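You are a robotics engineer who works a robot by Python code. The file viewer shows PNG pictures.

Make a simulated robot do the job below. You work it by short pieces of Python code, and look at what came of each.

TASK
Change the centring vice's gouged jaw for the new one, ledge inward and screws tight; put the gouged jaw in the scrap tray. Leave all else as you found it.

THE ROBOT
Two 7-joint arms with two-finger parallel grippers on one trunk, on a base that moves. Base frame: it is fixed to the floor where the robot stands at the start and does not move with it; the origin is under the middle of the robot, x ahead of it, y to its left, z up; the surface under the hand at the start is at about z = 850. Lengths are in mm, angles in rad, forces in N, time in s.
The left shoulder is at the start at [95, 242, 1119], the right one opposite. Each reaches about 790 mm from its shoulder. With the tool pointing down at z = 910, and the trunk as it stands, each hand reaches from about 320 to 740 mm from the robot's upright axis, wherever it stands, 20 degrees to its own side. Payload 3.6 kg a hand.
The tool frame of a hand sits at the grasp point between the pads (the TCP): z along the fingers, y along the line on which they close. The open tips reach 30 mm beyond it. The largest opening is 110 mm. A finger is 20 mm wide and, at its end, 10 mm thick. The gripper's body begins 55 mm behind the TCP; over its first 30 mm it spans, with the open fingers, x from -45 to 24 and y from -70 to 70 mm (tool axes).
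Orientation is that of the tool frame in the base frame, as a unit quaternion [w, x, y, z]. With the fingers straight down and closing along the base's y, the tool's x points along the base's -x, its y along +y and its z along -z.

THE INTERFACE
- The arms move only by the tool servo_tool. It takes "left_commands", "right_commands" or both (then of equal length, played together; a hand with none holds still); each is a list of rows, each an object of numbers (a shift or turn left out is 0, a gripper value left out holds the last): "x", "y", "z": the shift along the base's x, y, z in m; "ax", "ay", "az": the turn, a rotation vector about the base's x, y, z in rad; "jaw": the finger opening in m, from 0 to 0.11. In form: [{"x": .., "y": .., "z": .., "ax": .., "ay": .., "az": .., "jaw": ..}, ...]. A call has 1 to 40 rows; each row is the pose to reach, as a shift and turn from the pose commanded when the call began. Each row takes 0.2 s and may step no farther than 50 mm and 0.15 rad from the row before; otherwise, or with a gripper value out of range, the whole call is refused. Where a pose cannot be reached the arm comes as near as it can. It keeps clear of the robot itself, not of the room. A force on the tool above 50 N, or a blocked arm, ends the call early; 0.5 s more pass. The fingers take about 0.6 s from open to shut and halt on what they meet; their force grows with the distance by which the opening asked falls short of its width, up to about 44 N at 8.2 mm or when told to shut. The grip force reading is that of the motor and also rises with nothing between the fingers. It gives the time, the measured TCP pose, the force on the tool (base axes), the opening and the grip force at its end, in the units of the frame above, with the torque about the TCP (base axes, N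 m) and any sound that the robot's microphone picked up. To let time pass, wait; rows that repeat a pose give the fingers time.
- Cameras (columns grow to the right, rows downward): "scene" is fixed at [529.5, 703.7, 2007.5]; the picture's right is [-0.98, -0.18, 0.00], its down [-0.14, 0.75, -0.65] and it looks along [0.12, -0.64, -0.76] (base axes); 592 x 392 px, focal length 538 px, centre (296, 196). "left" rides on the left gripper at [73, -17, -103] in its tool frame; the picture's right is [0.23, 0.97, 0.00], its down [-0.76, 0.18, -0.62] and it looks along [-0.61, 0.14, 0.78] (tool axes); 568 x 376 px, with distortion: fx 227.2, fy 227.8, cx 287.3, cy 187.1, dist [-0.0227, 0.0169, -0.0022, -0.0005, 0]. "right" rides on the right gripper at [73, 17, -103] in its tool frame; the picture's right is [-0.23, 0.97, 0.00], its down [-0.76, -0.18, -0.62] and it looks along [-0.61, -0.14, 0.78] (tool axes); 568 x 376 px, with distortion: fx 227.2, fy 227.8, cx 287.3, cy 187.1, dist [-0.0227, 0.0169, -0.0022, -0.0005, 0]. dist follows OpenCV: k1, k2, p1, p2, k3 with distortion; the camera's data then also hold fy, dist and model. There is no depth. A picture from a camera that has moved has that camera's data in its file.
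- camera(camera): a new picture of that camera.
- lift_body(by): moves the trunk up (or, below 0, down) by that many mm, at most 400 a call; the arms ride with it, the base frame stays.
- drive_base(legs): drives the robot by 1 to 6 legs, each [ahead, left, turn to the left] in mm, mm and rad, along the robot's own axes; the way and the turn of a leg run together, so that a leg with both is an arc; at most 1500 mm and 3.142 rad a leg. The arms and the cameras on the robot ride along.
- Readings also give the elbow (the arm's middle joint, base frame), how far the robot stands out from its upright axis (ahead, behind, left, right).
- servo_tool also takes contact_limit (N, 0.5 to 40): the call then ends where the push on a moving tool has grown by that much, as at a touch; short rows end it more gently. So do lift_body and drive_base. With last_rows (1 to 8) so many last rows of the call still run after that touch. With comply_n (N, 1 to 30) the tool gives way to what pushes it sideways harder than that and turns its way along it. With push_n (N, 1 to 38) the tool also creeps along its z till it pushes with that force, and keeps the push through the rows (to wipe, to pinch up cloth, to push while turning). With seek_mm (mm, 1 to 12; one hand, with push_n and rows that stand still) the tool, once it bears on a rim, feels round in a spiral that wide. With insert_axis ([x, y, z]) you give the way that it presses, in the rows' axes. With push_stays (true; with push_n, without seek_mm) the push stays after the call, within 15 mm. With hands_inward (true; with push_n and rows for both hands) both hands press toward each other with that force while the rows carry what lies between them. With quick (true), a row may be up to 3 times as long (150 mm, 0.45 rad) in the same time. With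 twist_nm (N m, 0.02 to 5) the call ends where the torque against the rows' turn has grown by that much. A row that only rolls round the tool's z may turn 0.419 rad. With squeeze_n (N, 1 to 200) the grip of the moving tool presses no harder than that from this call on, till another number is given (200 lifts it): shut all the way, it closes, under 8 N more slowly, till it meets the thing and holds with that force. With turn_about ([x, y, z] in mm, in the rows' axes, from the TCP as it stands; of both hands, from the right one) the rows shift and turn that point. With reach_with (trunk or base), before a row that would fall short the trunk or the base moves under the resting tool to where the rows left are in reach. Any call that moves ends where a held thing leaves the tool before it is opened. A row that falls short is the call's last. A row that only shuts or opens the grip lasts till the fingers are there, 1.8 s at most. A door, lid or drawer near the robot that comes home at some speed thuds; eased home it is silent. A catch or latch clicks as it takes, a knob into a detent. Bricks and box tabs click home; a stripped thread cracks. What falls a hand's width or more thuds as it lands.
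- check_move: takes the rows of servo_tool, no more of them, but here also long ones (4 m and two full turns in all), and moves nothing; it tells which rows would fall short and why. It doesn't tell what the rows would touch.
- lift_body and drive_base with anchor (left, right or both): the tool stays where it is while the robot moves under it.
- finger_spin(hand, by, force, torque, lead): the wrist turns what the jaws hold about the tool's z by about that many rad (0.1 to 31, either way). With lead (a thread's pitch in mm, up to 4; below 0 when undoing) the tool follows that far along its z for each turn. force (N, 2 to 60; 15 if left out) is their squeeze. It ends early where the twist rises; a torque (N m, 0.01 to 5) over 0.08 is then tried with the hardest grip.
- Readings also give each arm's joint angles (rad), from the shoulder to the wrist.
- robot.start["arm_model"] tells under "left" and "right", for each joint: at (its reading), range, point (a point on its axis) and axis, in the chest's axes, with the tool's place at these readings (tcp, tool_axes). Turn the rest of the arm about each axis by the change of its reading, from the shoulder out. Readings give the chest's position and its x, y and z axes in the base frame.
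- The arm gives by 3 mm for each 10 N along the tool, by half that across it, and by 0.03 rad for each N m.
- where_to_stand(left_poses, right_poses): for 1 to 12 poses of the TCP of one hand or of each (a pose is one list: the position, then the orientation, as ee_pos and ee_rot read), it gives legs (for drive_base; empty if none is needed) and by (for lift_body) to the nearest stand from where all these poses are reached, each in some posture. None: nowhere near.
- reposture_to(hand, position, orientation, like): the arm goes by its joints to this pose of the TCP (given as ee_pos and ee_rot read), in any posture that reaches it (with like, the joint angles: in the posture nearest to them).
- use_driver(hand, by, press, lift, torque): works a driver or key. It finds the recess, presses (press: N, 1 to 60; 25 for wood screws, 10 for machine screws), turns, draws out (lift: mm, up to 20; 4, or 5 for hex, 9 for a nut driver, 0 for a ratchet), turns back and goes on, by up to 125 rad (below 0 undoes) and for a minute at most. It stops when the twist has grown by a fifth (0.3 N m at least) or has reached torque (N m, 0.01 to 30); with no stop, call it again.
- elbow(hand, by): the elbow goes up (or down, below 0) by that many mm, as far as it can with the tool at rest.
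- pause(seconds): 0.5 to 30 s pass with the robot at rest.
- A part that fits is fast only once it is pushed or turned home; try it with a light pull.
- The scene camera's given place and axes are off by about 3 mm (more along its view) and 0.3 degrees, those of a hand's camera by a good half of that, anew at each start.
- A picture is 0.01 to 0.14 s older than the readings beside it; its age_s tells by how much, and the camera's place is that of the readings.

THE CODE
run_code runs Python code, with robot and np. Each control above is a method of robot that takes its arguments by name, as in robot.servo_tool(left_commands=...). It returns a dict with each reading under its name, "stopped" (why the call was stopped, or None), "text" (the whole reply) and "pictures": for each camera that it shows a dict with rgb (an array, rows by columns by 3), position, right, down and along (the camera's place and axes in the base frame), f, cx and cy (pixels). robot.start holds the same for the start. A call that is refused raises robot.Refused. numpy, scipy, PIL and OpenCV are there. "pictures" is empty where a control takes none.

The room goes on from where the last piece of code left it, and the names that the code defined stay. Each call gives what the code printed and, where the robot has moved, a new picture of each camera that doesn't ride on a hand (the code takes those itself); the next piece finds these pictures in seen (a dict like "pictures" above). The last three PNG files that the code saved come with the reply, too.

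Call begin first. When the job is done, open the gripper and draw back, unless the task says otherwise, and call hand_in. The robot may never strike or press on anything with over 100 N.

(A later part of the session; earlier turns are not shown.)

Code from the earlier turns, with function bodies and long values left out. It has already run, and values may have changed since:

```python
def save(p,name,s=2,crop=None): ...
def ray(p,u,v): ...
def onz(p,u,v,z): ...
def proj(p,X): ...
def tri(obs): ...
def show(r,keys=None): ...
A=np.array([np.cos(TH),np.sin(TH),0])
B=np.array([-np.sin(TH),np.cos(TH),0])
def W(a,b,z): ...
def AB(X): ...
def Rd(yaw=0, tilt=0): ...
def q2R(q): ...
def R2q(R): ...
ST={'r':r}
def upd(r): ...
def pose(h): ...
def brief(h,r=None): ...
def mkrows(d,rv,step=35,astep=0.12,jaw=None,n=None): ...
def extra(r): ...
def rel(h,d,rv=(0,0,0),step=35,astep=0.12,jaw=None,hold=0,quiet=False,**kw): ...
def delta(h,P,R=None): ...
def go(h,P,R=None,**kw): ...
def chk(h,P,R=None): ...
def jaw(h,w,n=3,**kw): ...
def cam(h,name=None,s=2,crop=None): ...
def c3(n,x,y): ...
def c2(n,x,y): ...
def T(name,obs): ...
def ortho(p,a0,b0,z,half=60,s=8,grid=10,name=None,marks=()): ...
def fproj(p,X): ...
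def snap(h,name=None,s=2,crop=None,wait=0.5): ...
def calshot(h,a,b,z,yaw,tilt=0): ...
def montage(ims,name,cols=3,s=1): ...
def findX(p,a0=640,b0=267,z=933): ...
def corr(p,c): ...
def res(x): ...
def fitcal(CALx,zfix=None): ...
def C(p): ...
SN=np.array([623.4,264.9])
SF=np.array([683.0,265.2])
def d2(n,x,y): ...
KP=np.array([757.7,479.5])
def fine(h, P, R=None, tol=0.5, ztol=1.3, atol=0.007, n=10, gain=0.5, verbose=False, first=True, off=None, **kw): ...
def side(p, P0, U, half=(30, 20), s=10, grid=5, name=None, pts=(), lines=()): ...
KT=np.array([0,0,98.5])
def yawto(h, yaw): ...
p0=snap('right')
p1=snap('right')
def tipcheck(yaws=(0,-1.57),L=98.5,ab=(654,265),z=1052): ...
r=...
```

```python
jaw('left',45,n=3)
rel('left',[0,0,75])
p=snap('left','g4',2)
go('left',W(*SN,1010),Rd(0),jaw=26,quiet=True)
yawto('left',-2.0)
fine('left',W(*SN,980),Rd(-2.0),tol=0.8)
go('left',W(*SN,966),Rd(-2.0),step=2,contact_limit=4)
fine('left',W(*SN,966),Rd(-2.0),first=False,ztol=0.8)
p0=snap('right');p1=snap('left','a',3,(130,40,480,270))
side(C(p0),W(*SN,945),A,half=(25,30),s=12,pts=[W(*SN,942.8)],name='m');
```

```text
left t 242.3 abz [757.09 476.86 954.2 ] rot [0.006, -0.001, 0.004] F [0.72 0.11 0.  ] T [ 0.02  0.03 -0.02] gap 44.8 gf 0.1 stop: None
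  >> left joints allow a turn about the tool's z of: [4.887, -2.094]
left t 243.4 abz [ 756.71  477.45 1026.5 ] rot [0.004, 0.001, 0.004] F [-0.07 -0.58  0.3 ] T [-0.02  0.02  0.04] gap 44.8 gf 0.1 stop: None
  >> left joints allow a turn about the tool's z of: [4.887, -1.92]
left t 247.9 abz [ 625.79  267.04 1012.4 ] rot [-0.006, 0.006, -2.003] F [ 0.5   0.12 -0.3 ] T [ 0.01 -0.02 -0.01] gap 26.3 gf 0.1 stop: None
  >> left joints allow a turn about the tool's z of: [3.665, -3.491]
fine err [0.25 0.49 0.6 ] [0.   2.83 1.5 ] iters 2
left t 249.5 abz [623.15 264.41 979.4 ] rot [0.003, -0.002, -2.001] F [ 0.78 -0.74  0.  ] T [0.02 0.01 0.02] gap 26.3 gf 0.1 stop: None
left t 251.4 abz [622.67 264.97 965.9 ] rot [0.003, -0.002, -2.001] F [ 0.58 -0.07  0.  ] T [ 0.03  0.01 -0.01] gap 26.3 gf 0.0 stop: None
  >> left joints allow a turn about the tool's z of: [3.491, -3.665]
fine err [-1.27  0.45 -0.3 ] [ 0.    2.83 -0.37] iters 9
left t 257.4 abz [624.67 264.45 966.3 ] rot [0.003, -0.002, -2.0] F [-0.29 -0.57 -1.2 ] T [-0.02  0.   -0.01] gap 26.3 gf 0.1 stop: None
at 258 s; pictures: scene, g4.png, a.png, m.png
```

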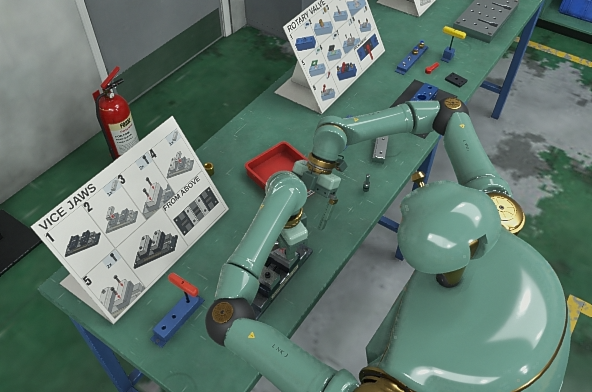

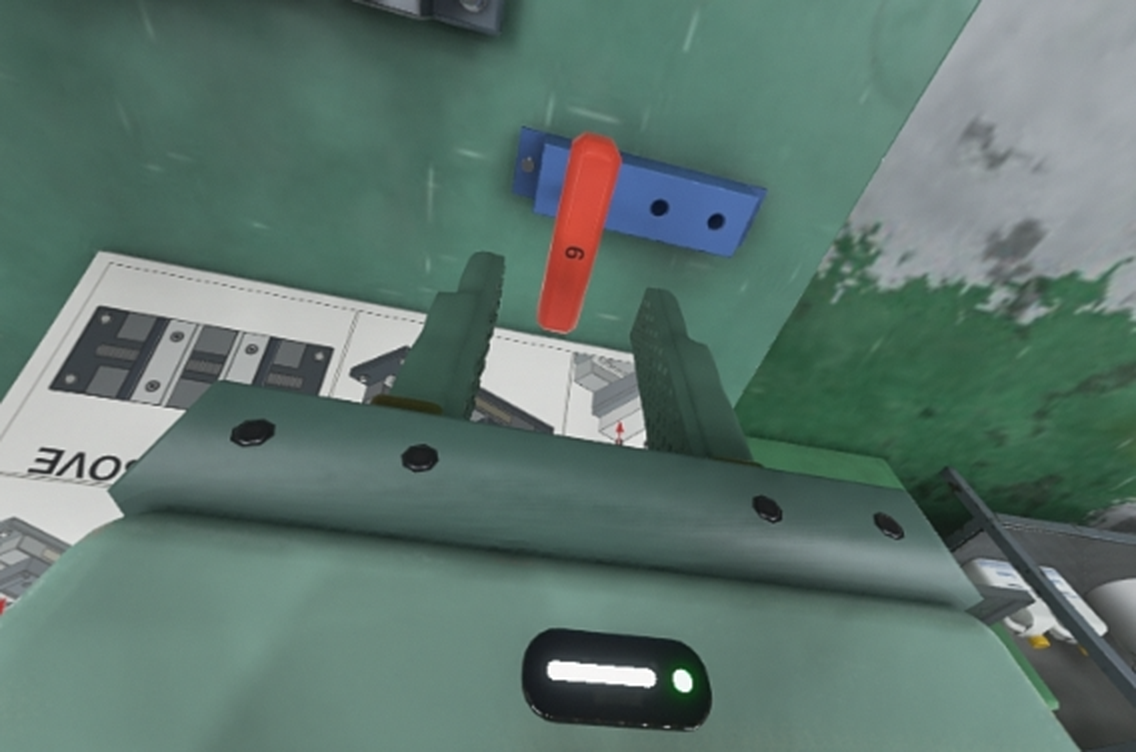

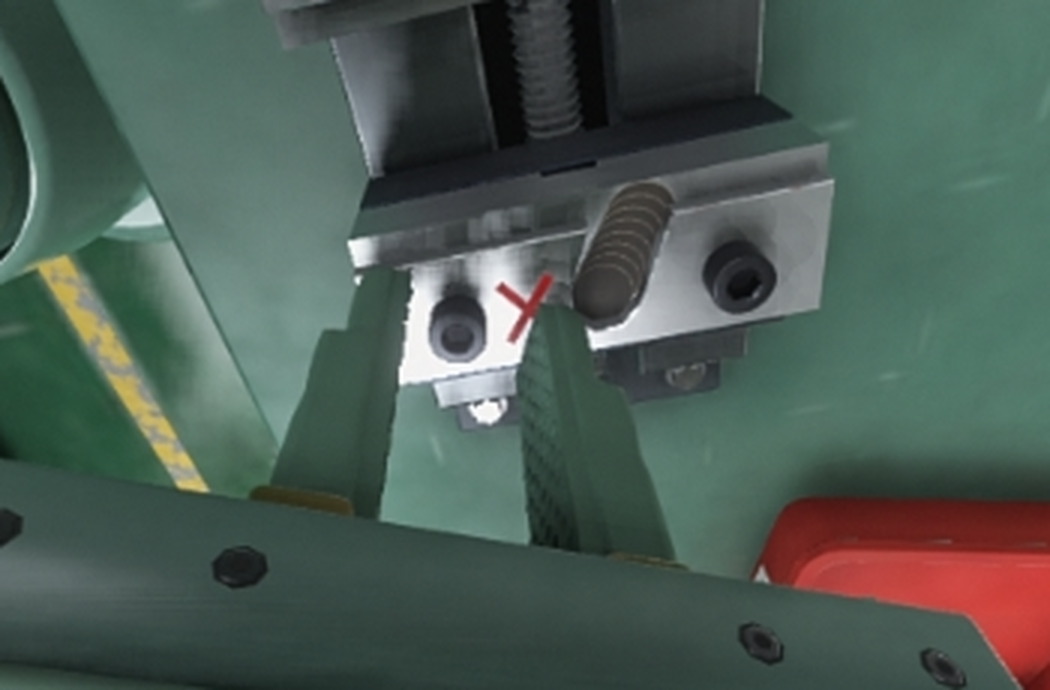

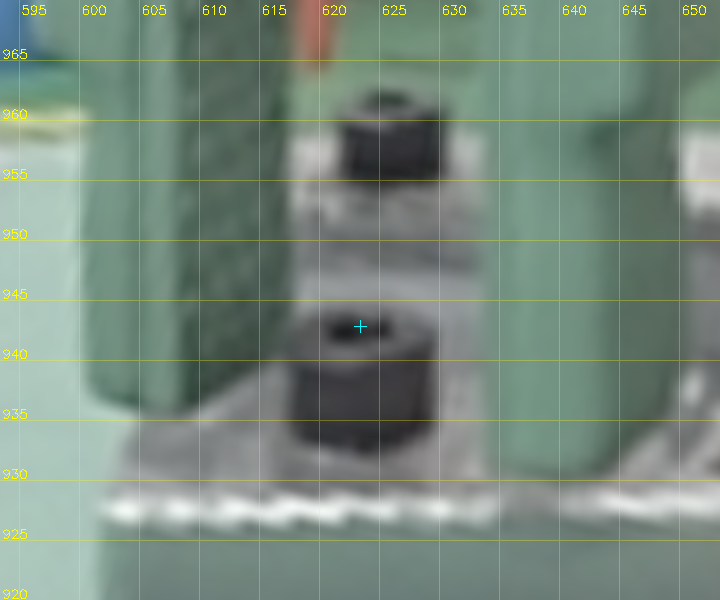

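```python
rel('left',W(-0.6,0.2,0),hold=1)
r=upd(robot.finger_spin(hand='left',by=-9,force=15,lead=-1.25)); brief('left'); extra(r)
p0=snap('right');p1=snap('left','a',3,(130,40,480,270))
side(C(p0),W(*SN,945),A,half=(25,30),s=12,pts=[W(*SN,942.8)],name='m');
```

```text
left t 258.9 abz [624.99 263.49 966.6 ] rot [0.003, -0.002, -2.0] F [-0.47 -0.65  0.4 ] T [0.   0.02 0.05] gap 26.3 gf 0.2 stop: None
  >> left joints allow a turn about the tool's z of: [3.491, -3.665]
left t 292.7 abz [624.21 265.45 968.2 ] rot [0.009, -0.002, 0.736] F [ 0.22 -0.23  0.1 ] T [0.01 0.02 0.  ] gap 20.2 gf 0.1 stop: None
  >> fingers rolled: -9.006 | strokes: 4
at 294 s; pictures: scene, a.png, m.png
```

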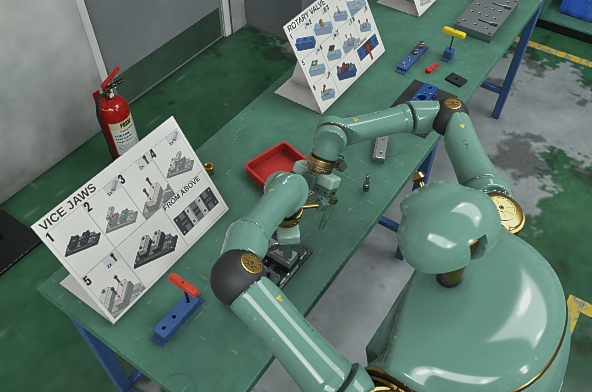

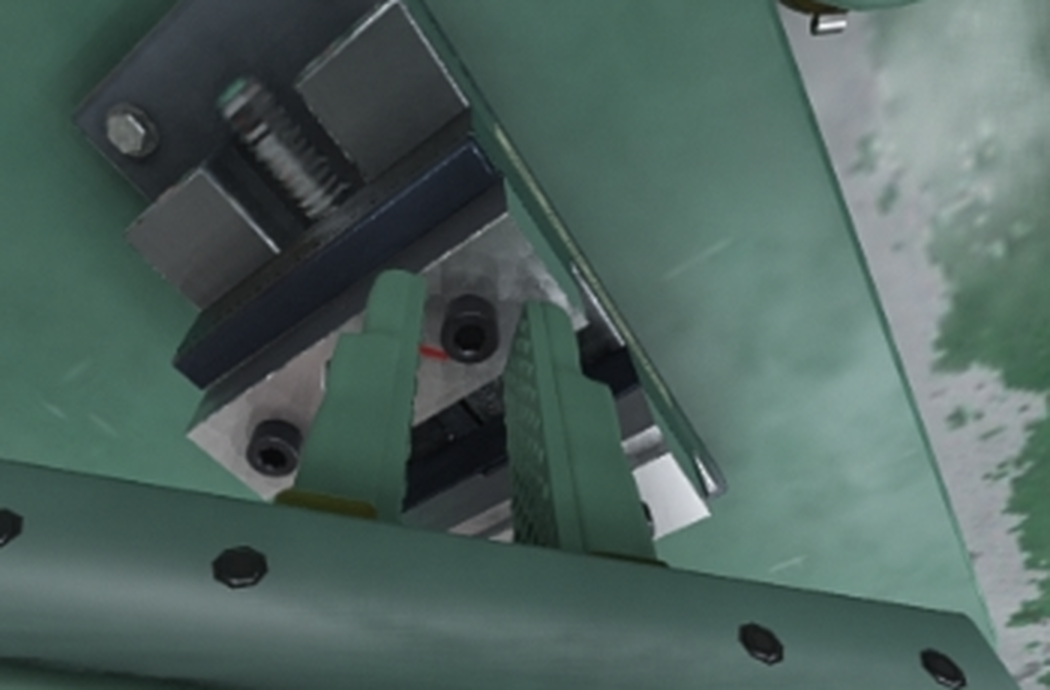

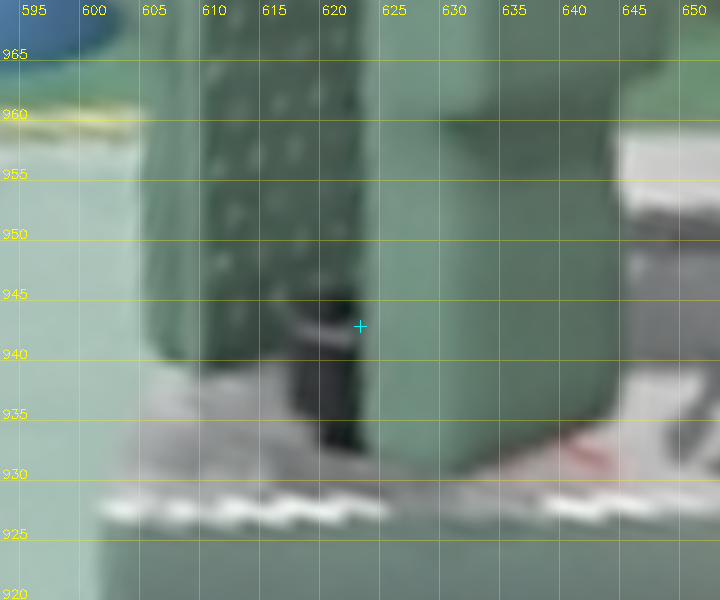

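```python
import datetime
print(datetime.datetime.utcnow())
r=upd(robot.finger_spin(hand='left',by=-31,force=15,lead=-1.25)); brief('left'); extra(r)
p0=snap('right');p1=snap('left','a',3,(130,40,480,270))
side(C(p0),W(*SN,950),A,half=(25,30),s=12,name='m');
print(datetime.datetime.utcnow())
```

```text
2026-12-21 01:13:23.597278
left t 332.7 abz [624.38 265.08 974.7 ] rot [0.016, 0.008, 1.267] F [-0.35  0.28  0.4 ] T [-0.01 -0.    0.03] gap 12.3 gf 14.5 stop: it has come off its thread and is still held
  >> fingers rolled: -9.948 | strokes: 4 | stopped: it has come off its thread and is still held
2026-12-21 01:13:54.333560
at 334 s; pictures: scene, a.png, m.png
```

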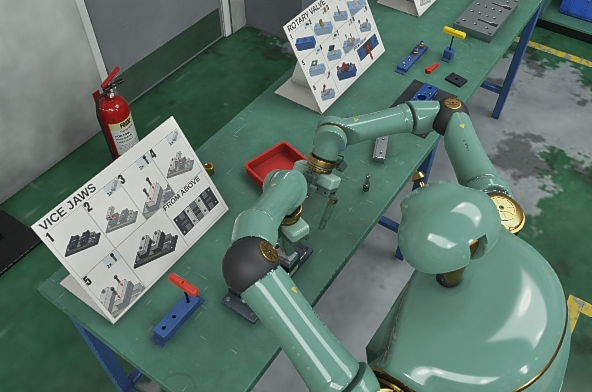

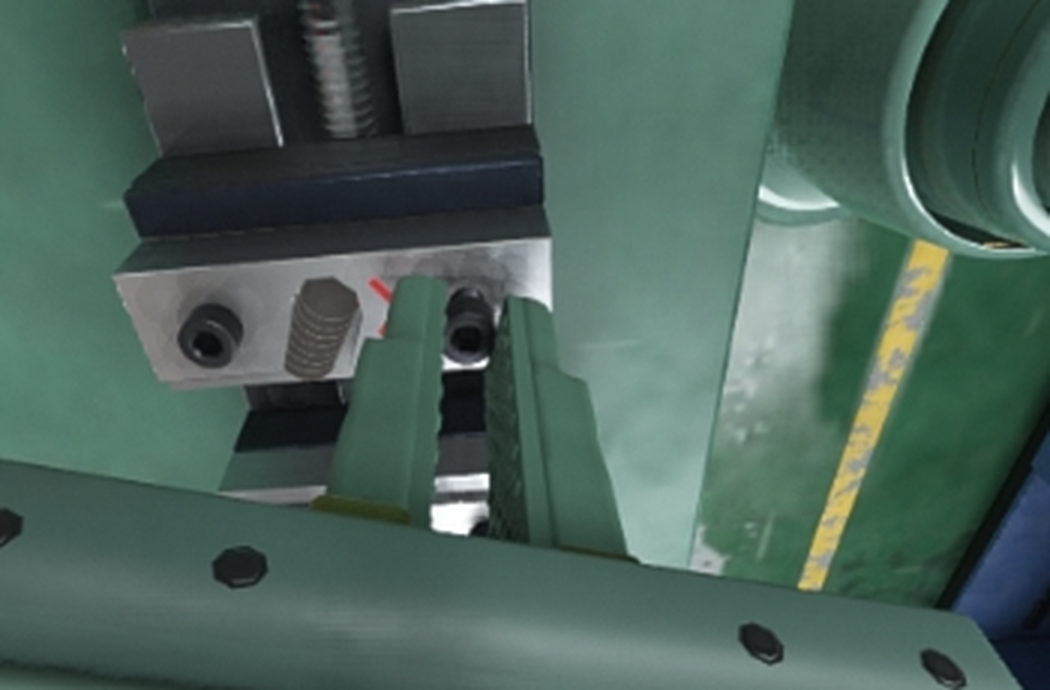

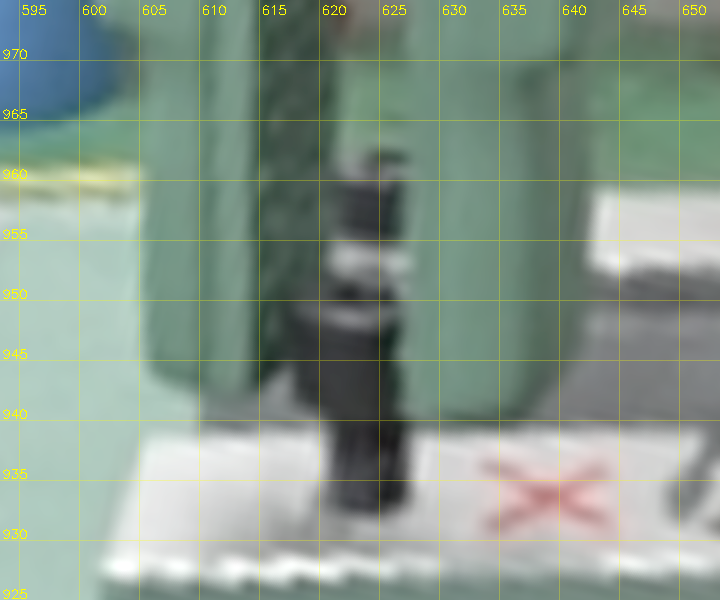

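```python
r=rel('left',W(-0.4,0,30),step=3,contact_limit=6)
def heldcheck(yaws=(0,-1.57),L=55,ab=(654,265),z=1012,name='m'):
    ims=[];ps=[]
    for yaw in yaws:
        yawto('left',yaw); go('left',W(*ab,z),Rd(yaw),quiet=True)
        p=snap('right'); P,R=pose('left'); p['L']=(P,R); ps.append(p)
        ims.append(side(C(p),P+R.apply([0,0,L-14]),A,half=(24,15),s=14,pts=[P+R.apply([0,0,L])],lines=[(P+R.apply([0,0,L-40]),P+R.apply([0,0,L]))]))
        print('tcp',AB(P))
    montage(ims,name,len(ims)); return ps
p0=snap('right');side(C(p0),W(*SN,955),A,half=(35,30),s=10,name='a');
```

```text
left t 336.3 abz [ 623.94  265.32 1004.3 ] rot [0.017, 0.01, 1.269] F [-0.89  0.03 -1.  ] T [ 0.03  0.01 -0.03] gap 11.4 gf 44.0 stop: None
  >> left joints allow a turn about the tool's z of: [6.283, -0.175]
at 337 s; pictures: scene, a.png
```

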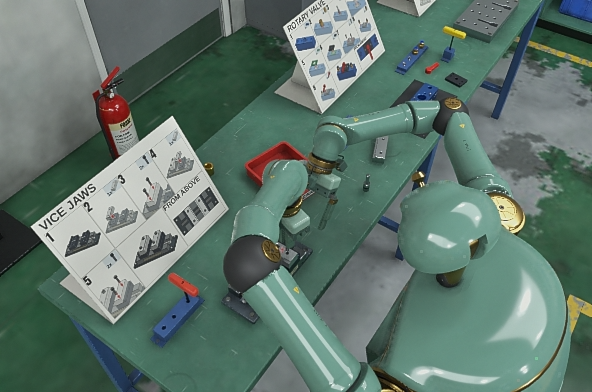

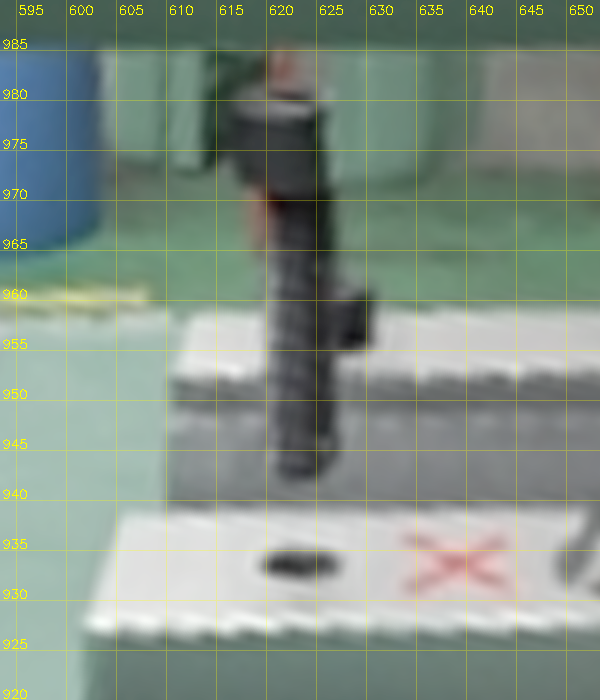

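```python
rel('left',[0,0,12],quiet=True)
ps=heldcheck((0,-1.57,-3.1),L=62,z=1016)
```

```text
left t 339.1 abz [ 624.05  264.6  1017.  ] rot [0.018, -0.0, 0.002] F [ 0.6   0.38 -0.3 ] T [ 0.01 -0.   -0.02] gap 11.4 gf 43.5 stop: None
  >> left joints allow a turn about the tool's z of: [5.585, -1.571]
tcp [ 654.18  267.44 1017.  ]
left t 342.2 abz [ 653.61  265.31 1016.6 ] rot [-0.005, 0.001, -1.571] F [ 0.07 -0.41 -0.5 ] T [-0.05  0.01 -0.01] gap 11.4 gf 43.3 stop: None
  >> left joints allow a turn about the tool's z of: [3.84, -3.142]
tcp [ 652.97  265.02 1017.  ]
left t 344.9 abz [ 653.47  266.34 1015.1 ] rot [0.004, -0.005, -3.101] F [-0.11  0.72  0.2 ] T [ 0.03 -0.02  0.02] gap 11.4 gf 43.7 stop: None
  >> left joints allow a turn about the tool's z of: [2.443, -4.712]
tcp [ 653.88  264.23 1015.6 ]
at 346 s; pictures: scene, m.png
```

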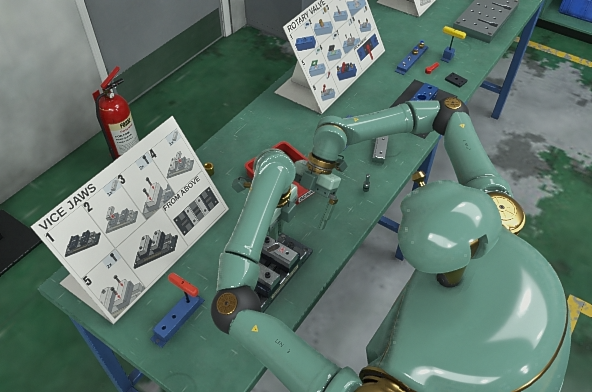

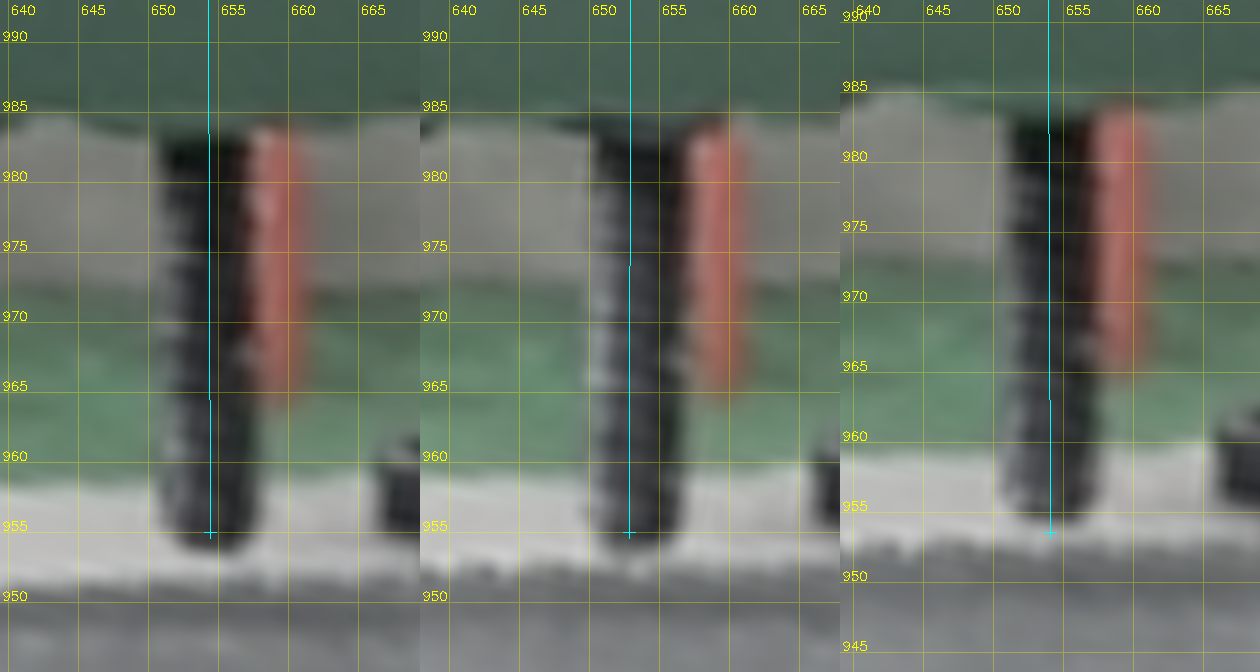

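```python
rel('left',[0,0,40],quiet=True)
yawto('left',0)
go('left',W(670,560,1056),Rd(0),quiet=True)
HP2=np.array([757.6,562.4]);HP1=np.array([757.6,528.2]);ZH=873.5
ST62=np.array([0,0,62.])
go('left',W(*HP2,990),Rd(0),quiet=True)
fine('left',W(*HP2,ZH+6),Rd(0),off=ST62,tol=0.7,atol=0.01)
p=snap('left','a',4,(200,40,400,200))
P,R=pose('left')
montage([ortho(C(p),*HP2,ZH,half=(20,20),s=14,grid=5,marks=[(*HP2,4.5)]),ortho(C(p),*HP2,(P+R.apply(ST62))[2],half=(20,20),s=14,grid=5,marks=[(*AB(P+R.apply(ST62))[:2],3.5)])],'m',2)
```

```text
left t 349.7 abz [ 655.01  264.41 1055.4 ] rot [0.0, 0.0, -0.004] F [ 0.67 -0.02 -0.9 ] T [-0.   -0.02  0.01] gap 11.4 gf 43.2 stop: None
  >> left joints allow a turn about the tool's z of: [5.411, -1.396]
fine err [-0.13  0.19  0.8 ] [-1.95 -0.42  4.26] iters 0
left t 353.8 abz [757.75 562.09 940.7 ] rot [0.002, 0.0, -0.004] F [-0.42 -0.52  0.  ] T [ 0.02 -0.01  0.  ] gap 11.4 gf 43.5 stop: None
at 354 s; pictures: scene, a.png, m.png
```

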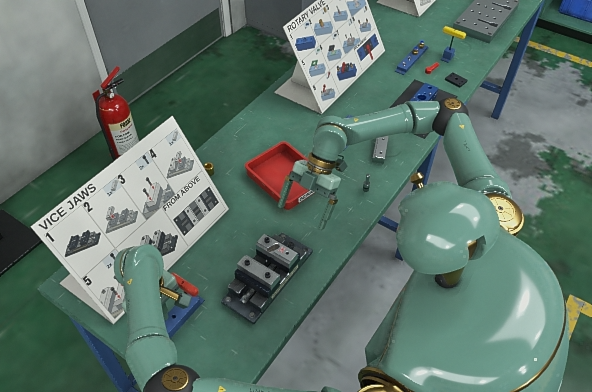

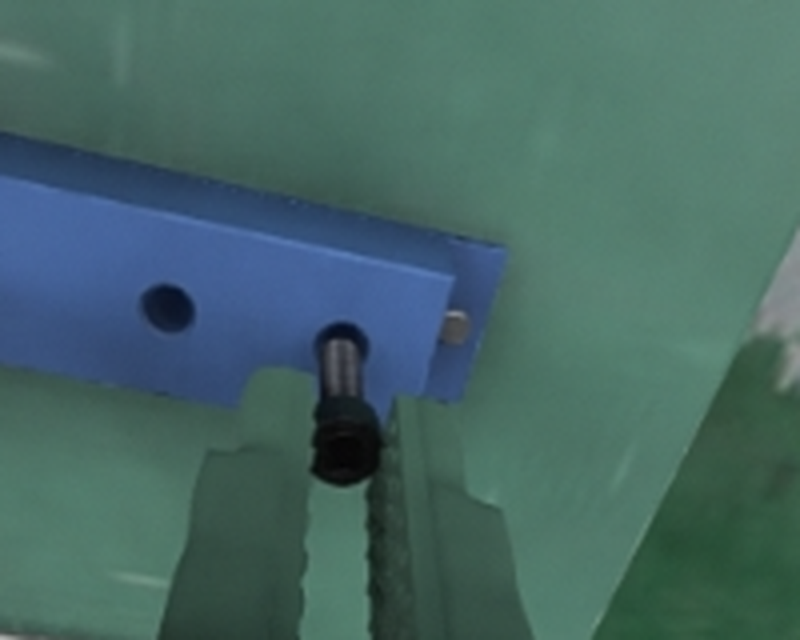

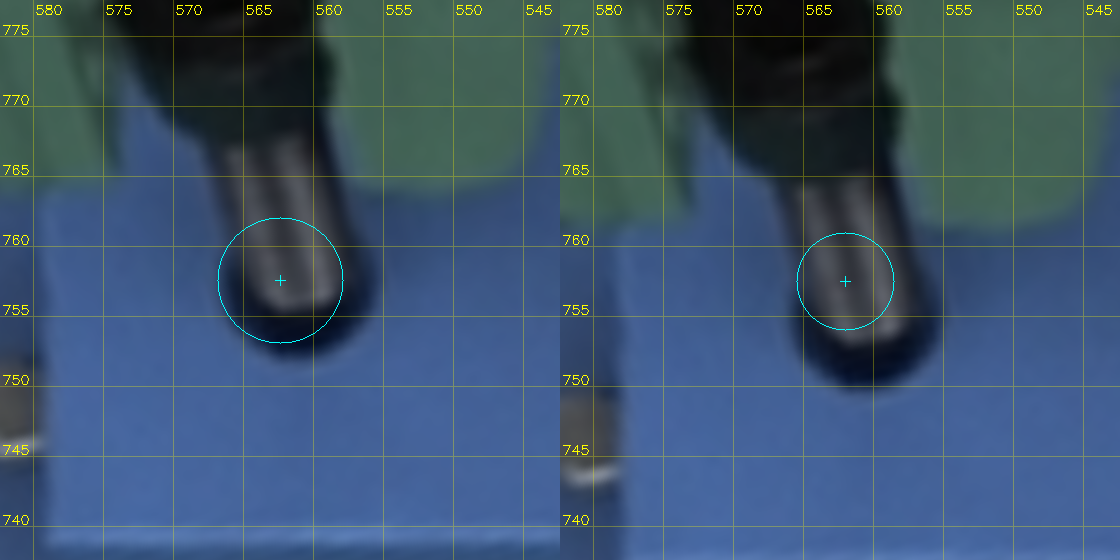

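```python
r=rel('left',W(-0.2,-0.3,-30),step=1.5,contact_limit=3)
upd(robot.pause(seconds=0.5)); brief('left')
```

```text
left t 357.3 abz [757.87 562.8  925.6 ] rot [0.004, 0.009, -0.006] F [-3.14 -0.11  0.5 ] T [0.03 0.09 0.04] gap 11.4 gf 43.0 stop: stopped in row 12 (left hand): the force on the tool changed by as much as was asked; the commanded pose now lies on the row's line, as far along as the tool got
  >> left joints allow a turn about the tool's z of: [4.363, -2.094] | stopped in row 12 (left hand): the force on the tool changed by as much as was asked; the commanded pose now lies on the row's line, as far along as the tool got
left t 357.8 abz [757.91 562.71 925.6 ] rot [0.004, 0.009, -0.006] F [-1.55  0.5   0.8 ] T [0.03 0.08 0.03] gap 11.4 gf 43.4 stop: None
at 358 s; pictures: scene
```

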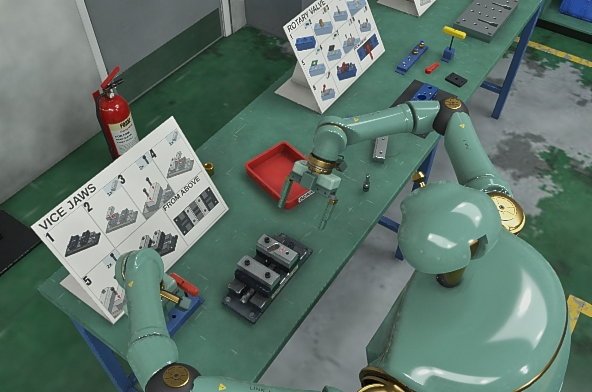

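```python
r=rel('left',W(-0.8,0,-1),hold=1)
r=rel('left',W(0,0,-12),step=1,contact_limit=4)
upd(robot.pause(seconds=0.5)); brief('left')
```

```text
left t 358.3 abz [757.86 562.57 925.3 ] rot [0.004, 0.009, -0.006] F [-1.99 -0.46  0.5 ] T [0.04 0.06 0.04] gap 11.4 gf 43.7 stop: None
  >> left joints allow a turn about the tool's z of: [4.363, -2.094]
left t 361.4 abz [756.81 563.19 914.5 ] rot [0.003, 0.007, -0.006] F [-1.04 -1.57  1.5 ] T [-0.06  0.04  0.03] gap 11.4 gf 43.4 stop: stopped in row 12 (left hand): the force on the tool changed by as much as was asked; the commanded pose now lies on the row's line, as far along as the tool got
  >> left joints allow a turn about the tool's z of: [4.363, -2.094] | stopped in row 12 (left hand): the force on the tool changed by as much as was asked; the commanded pose now lies on the row's line, as far along as the tool got
left t 361.9 abz [756.81 563.19 914.5 ] rot [-0.001, 0.006, -0.006] F [-0.23 -2.63  1.5 ] T [-0.08 -0.04  0.03] gap 11.4 gf 44.1 stop: None
at 362 s; pictures: scene
```

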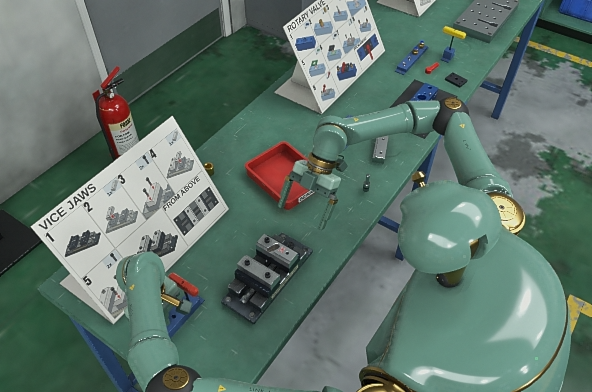

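```python
PARK2=pose('left')
rel('left',W(0,-0.7,0),hold=1,quiet=True)
jaw('left',26,n=3)
rel('left',[0,0,40],step=10,contact_limit=6)
p=snap('left','a',4,(200,20,400,180))
rel('left',[0,0,75],quiet=True)
go('left',W(*SF,1030),Rd(0),quiet=True)
yawto('left',-2.0)
fine('left',W(*SF,980),Rd(-2.0),tol=0.8)
go('left',W(*SF,966.3),Rd(-2.0),step=2,contact_limit=4)
fine('left',W(*SF,966.3),Rd(-2.0),first=False,ztol=0.9,tol=0.8)
p0=snap('right');side(C(p0),W(*SF,945),A,half=(25,30),s=12,pts=[W(*SF,942.8)],name='m');
```

```text
left t 363.5 abz [758.17 563.82 914.6 ] rot [-0.004, 0.001, -0.006] F [-0.24  0.77 -0.4 ] T [0.   0.01 0.02] gap 25.6 gf 0.1 stop: None
  >> left joints allow a turn about the tool's z of: [4.363, -2.094]
left t 365.5 abz [757.17 561.93 955.2 ] rot [-0.004, 0.001, -0.006] F [ 0.26 -1.53  0.  ] T [ 0.03 -0.01 -0.02] gap 25.6 gf 0.0 stop: None
  >> left joints allow a turn about the tool's z of: [4.712, -2.094]
left t 371.6 abz [ 681.72  266.78 1029.4 ] rot [0.008, -0.003, -2.0] F [-0.6  -0.38 -0.4 ] T [0.   0.02 0.02] gap 25.6 gf 0.1 stop: None
  >> left joints allow a turn about the tool's z of: [3.316, -3.491]
fine err [ 0.29 -0.38  0.  ] [ 1.41 -1.42 -2.95] iters 2
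left t 373.9 abz [682.71 265.58 980.  ] rot [-0.002, -0.001, -1.997] F [ 1.25 -0.09  0.2 ] T [0.   0.   0.02] gap 25.6 gf 0.1 stop: None
left t 375.7 abz [684.17 265.26 964.8 ] rot [0.0, 0.0, -2.008] F [0.27 0.12 0.1 ] T [0.01 0.   0.03] gap 25.6 gf 0.1 stop: None
  >> left joints allow a turn about the tool's z of: [3.316, -3.665]
fine err [-0.48 -0.63  0.1 ] [-0.   -2.83 -0.37] iters 5
left t 378.4 abz [683.48 265.83 966.2 ] rot [-0.003, 0.002, -2.0] F [-0.19 -0.31  0.4 ] T [-0.02  0.05  0.  ] gap 25.6 gf 0.1 stop: None
at 379 s; pictures: scene, a.png, m.png
```

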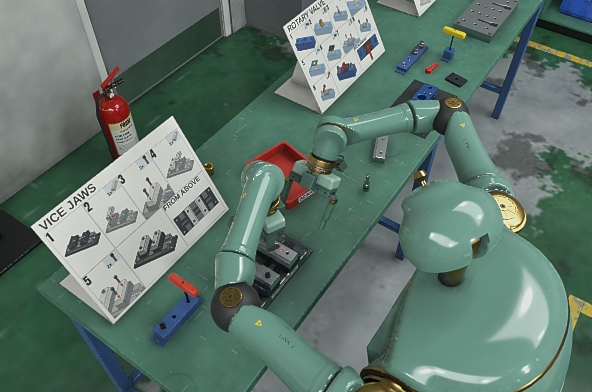

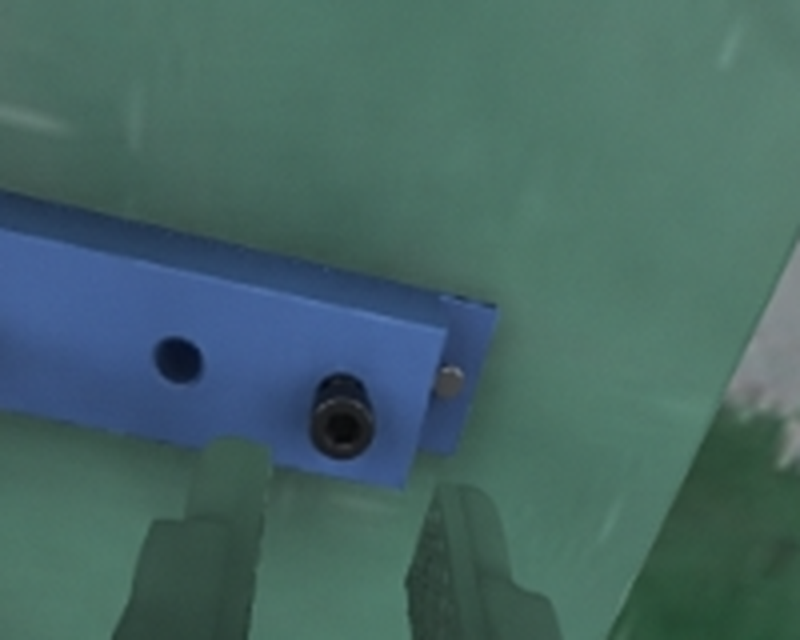

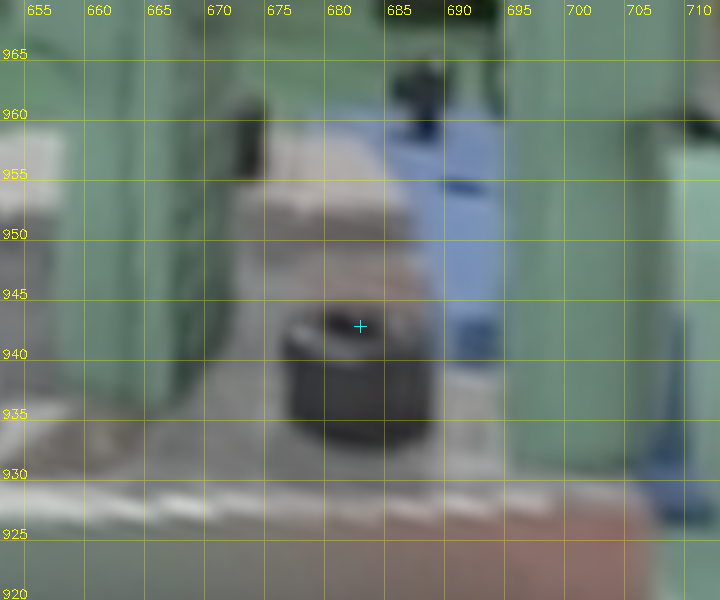

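```python
r=upd(robot.finger_spin(hand='left',by=-31,force=15,lead=-1.25)); brief('left'); extra(r)
p0=snap('right');p1=snap('left','a',3,(130,40,480,270))
side(C(p0),W(*SF,950),A,half=(25,30),s=12,name='m');
```

```text
left t 446.0 abz [683.5  265.06 975.1 ] rot [0.005, 0.008, 1.352] F [-0.98 -0.01  0.2 ] T [ 0.   -0.01 -0.02] gap 11.7 gf 14.7 stop: it has come off its thread and is still held
  >> fingers rolled: -19.024 | strokes: 7 | stopped: it has come off its thread and is still held
at 447 s; pictures: scene, a.png, m.png
```

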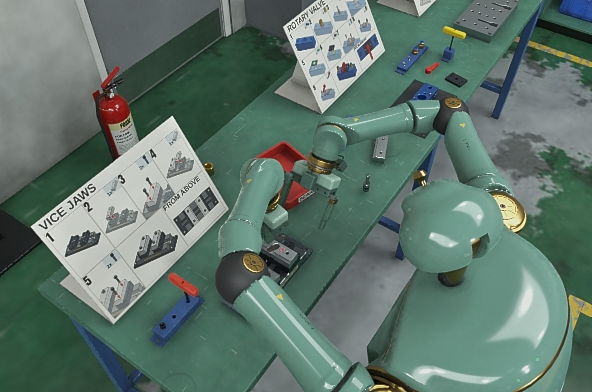

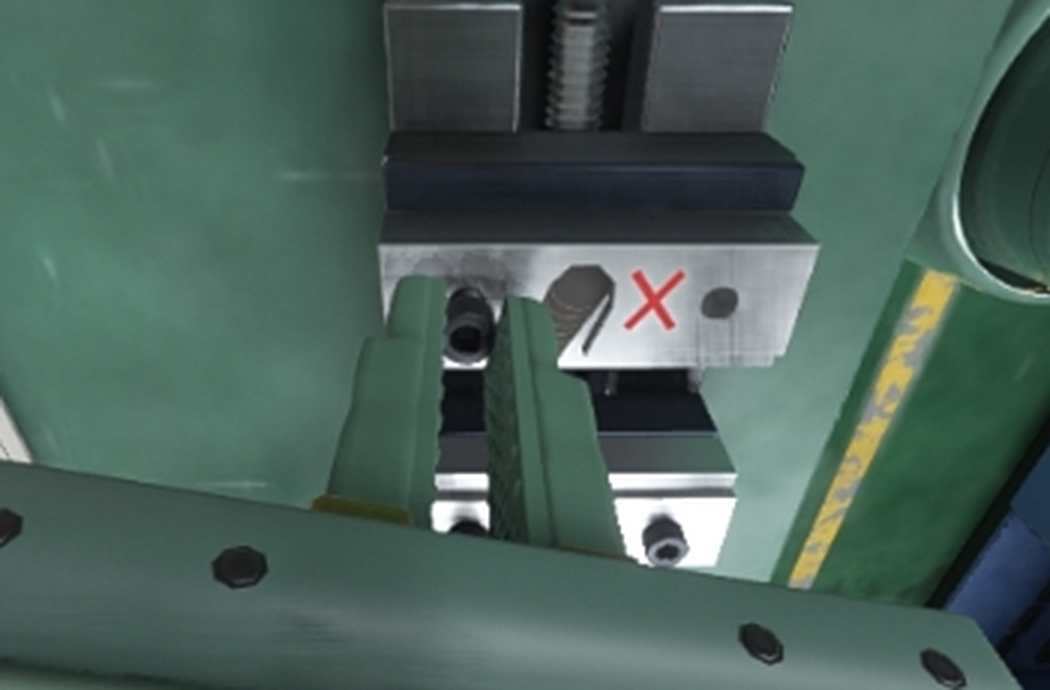

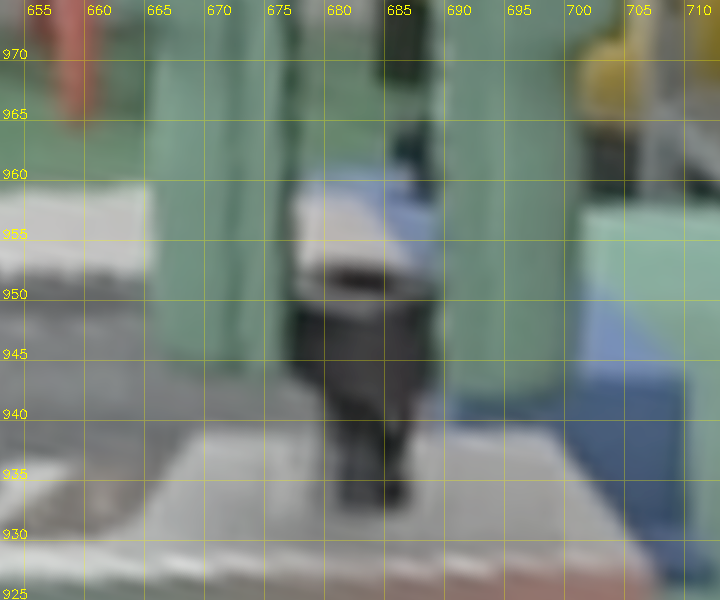

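```python
r=rel('left',W(-0.3,0,30),step=3,contact_limit=6)
rel('left',[0,0,12],quiet=True)
ps=heldcheck((-1.57,0),L=62,z=1016)
rel('left',[0,0,50],quiet=True)
go('left',W(620,470,1075),Rd(0))
p0=snap('right','a',4,(200,80,380,220))
```

```text
left t 449.6 abz [ 682.96  265.04 1004.9 ] rot [0.005, 0.008, 1.35] F [-0.28  0.86  0.1 ] T [ 0.01 -0.    0.02] gap 11.3 gf 44.1 stop: None
  >> left joints allow a turn about the tool's z of: [6.283, -0.175]
left t 453.0 abz [ 682.77  264.73 1017.2 ] rot [0.004, 0.001, -1.566] F [ 0.36 -0.06  0.2 ] T [ 0.02  0.03 -0.01] gap 11.3 gf 43.7 stop: None
  >> left joints allow a turn about the tool's z of: [3.84, -3.142]
tcp [ 654.16  265.78 1017.1 ]
left t 456.0 abz [ 654.71  266.03 1016.2 ] rot [0.005, 0.003, 0.004] F [0.94 1.31 0.3 ] T [-0.    0.01  0.01] gap 11.3 gf 44.2 stop: None
  >> left joints allow a turn about the tool's z of: [5.411, -1.571]
tcp [ 652.77  264.49 1015.6 ]
left t 459.4 abz [ 617.63  471.63 1072.7 ] rot [-0.002, -0.002, 0.004] F [0.06 0.36 0.  ] T [-0.    0.01  0.  ] gap 11.3 gf 43.9 stop: None
  >> left joints allow a turn about the tool's z of: [5.411, -1.92]
at 460 s; pictures: scene, m.png, a.png
```

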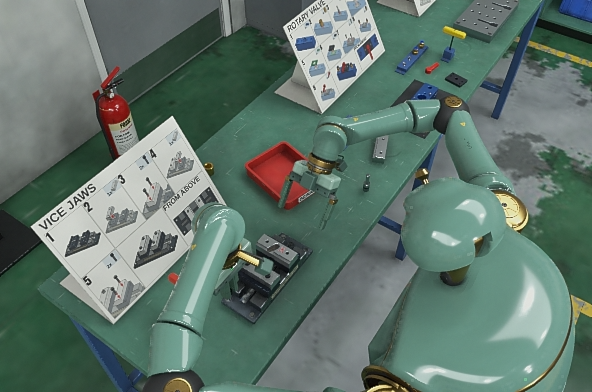

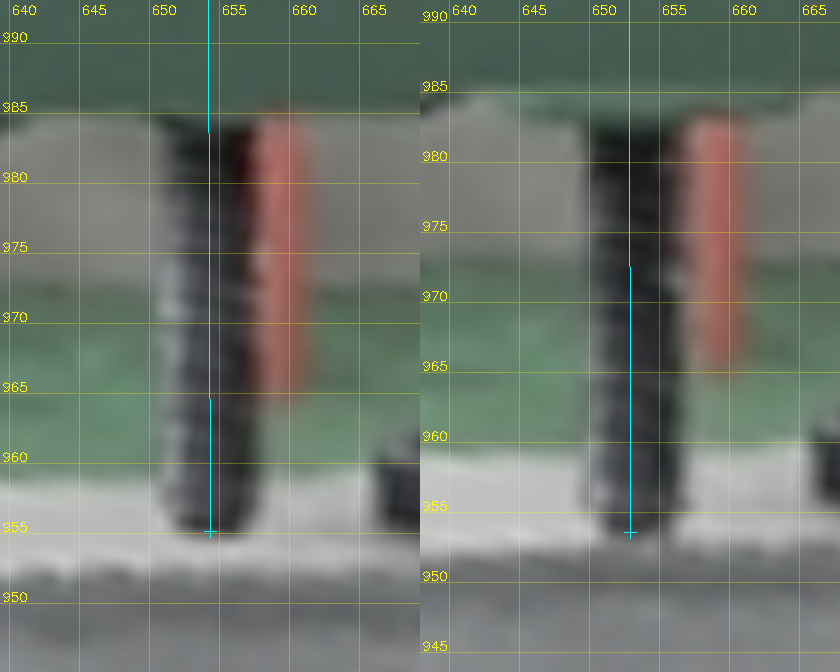

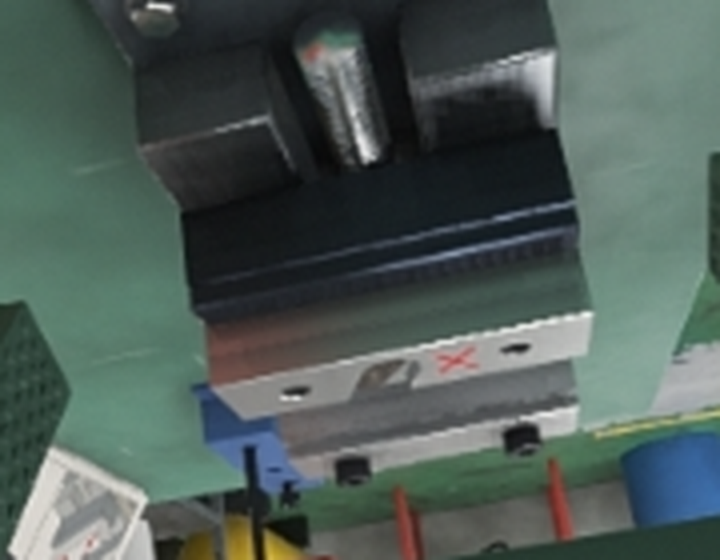

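```python
side(C(p0),W(653,250.5,910),A,half=(35,60),s=9,name='b');
go('right',W(640,140,1040),Rd(1.57,0),quiet=True)
rel('right',[0,0,0],[0,0,4.71],astep=0.3)
print(ST['r']['right_joint angles'])
go('right',W(560,260,1030),Rd(0,0),quiet=True)
chk('right',W(560,270,975),Rd(0,-0.45))
```

```text
right t 465.3 abz [ 638.74  140.33 1039.6 ] rot [0.002, 0.002, 0.002] F [ 0.21 -0.46  0.  ] T [-0.01 -0.04  0.03] gap 110.1 gf 0.1 stop: None
  >> right joints allow a turn about the tool's z of: [5.585, -0.349]
[2.327, 0.648, -2.042, 1.826, -1.649, 1.642, -2.604]
every row is in reach
at 467 s; pictures: scene, b.png
```

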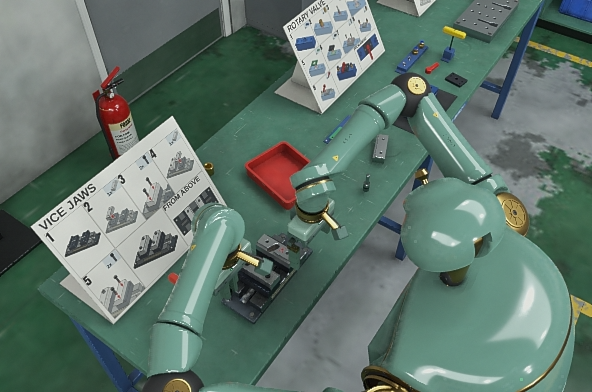

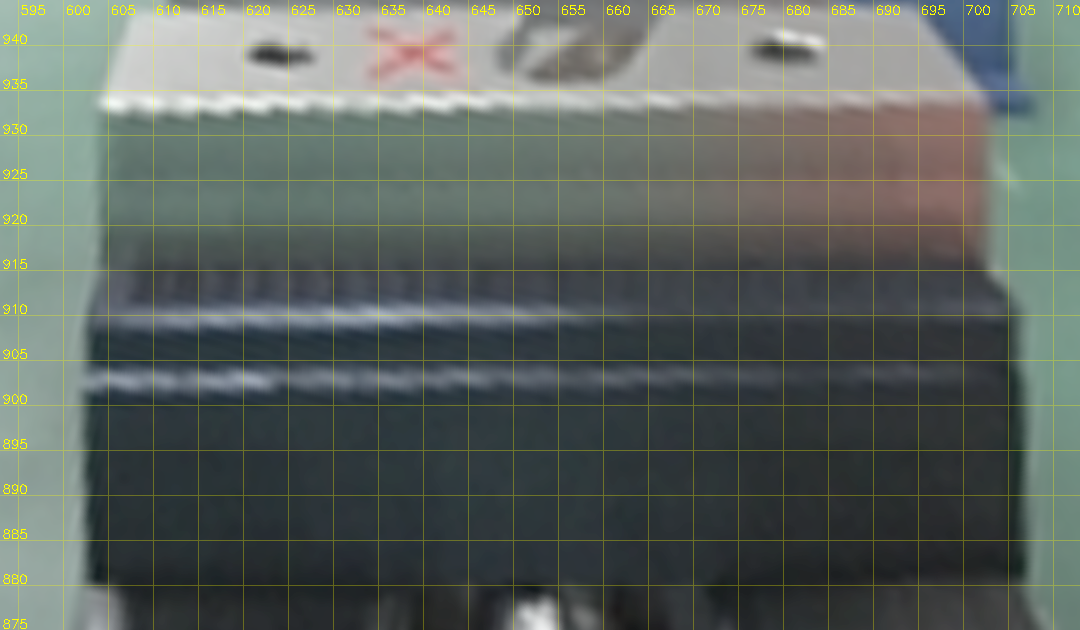

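```python
go('right',W(570,275,975),Rd(0,-0.45),contact_limit=5)
p=snap('right','e1',3,(130,0,480,230))
side(C(p),W(603.8,285,905),-B,half=(35,65),s=9,name='b');
```

```text
right t 469.4 abz [572.59 272.17 974.7 ] rot [-0.001, -0.452, -0.001] F [0.6  0.38 0.5 ] T [ 0.05  0.   -0.01] gap 110.1 gf 0.1 stop: None
  >> right joints allow a turn about the tool's z of: [5.061, -1.745]
at 470 s; pictures: scene, e1.png, b.png
```

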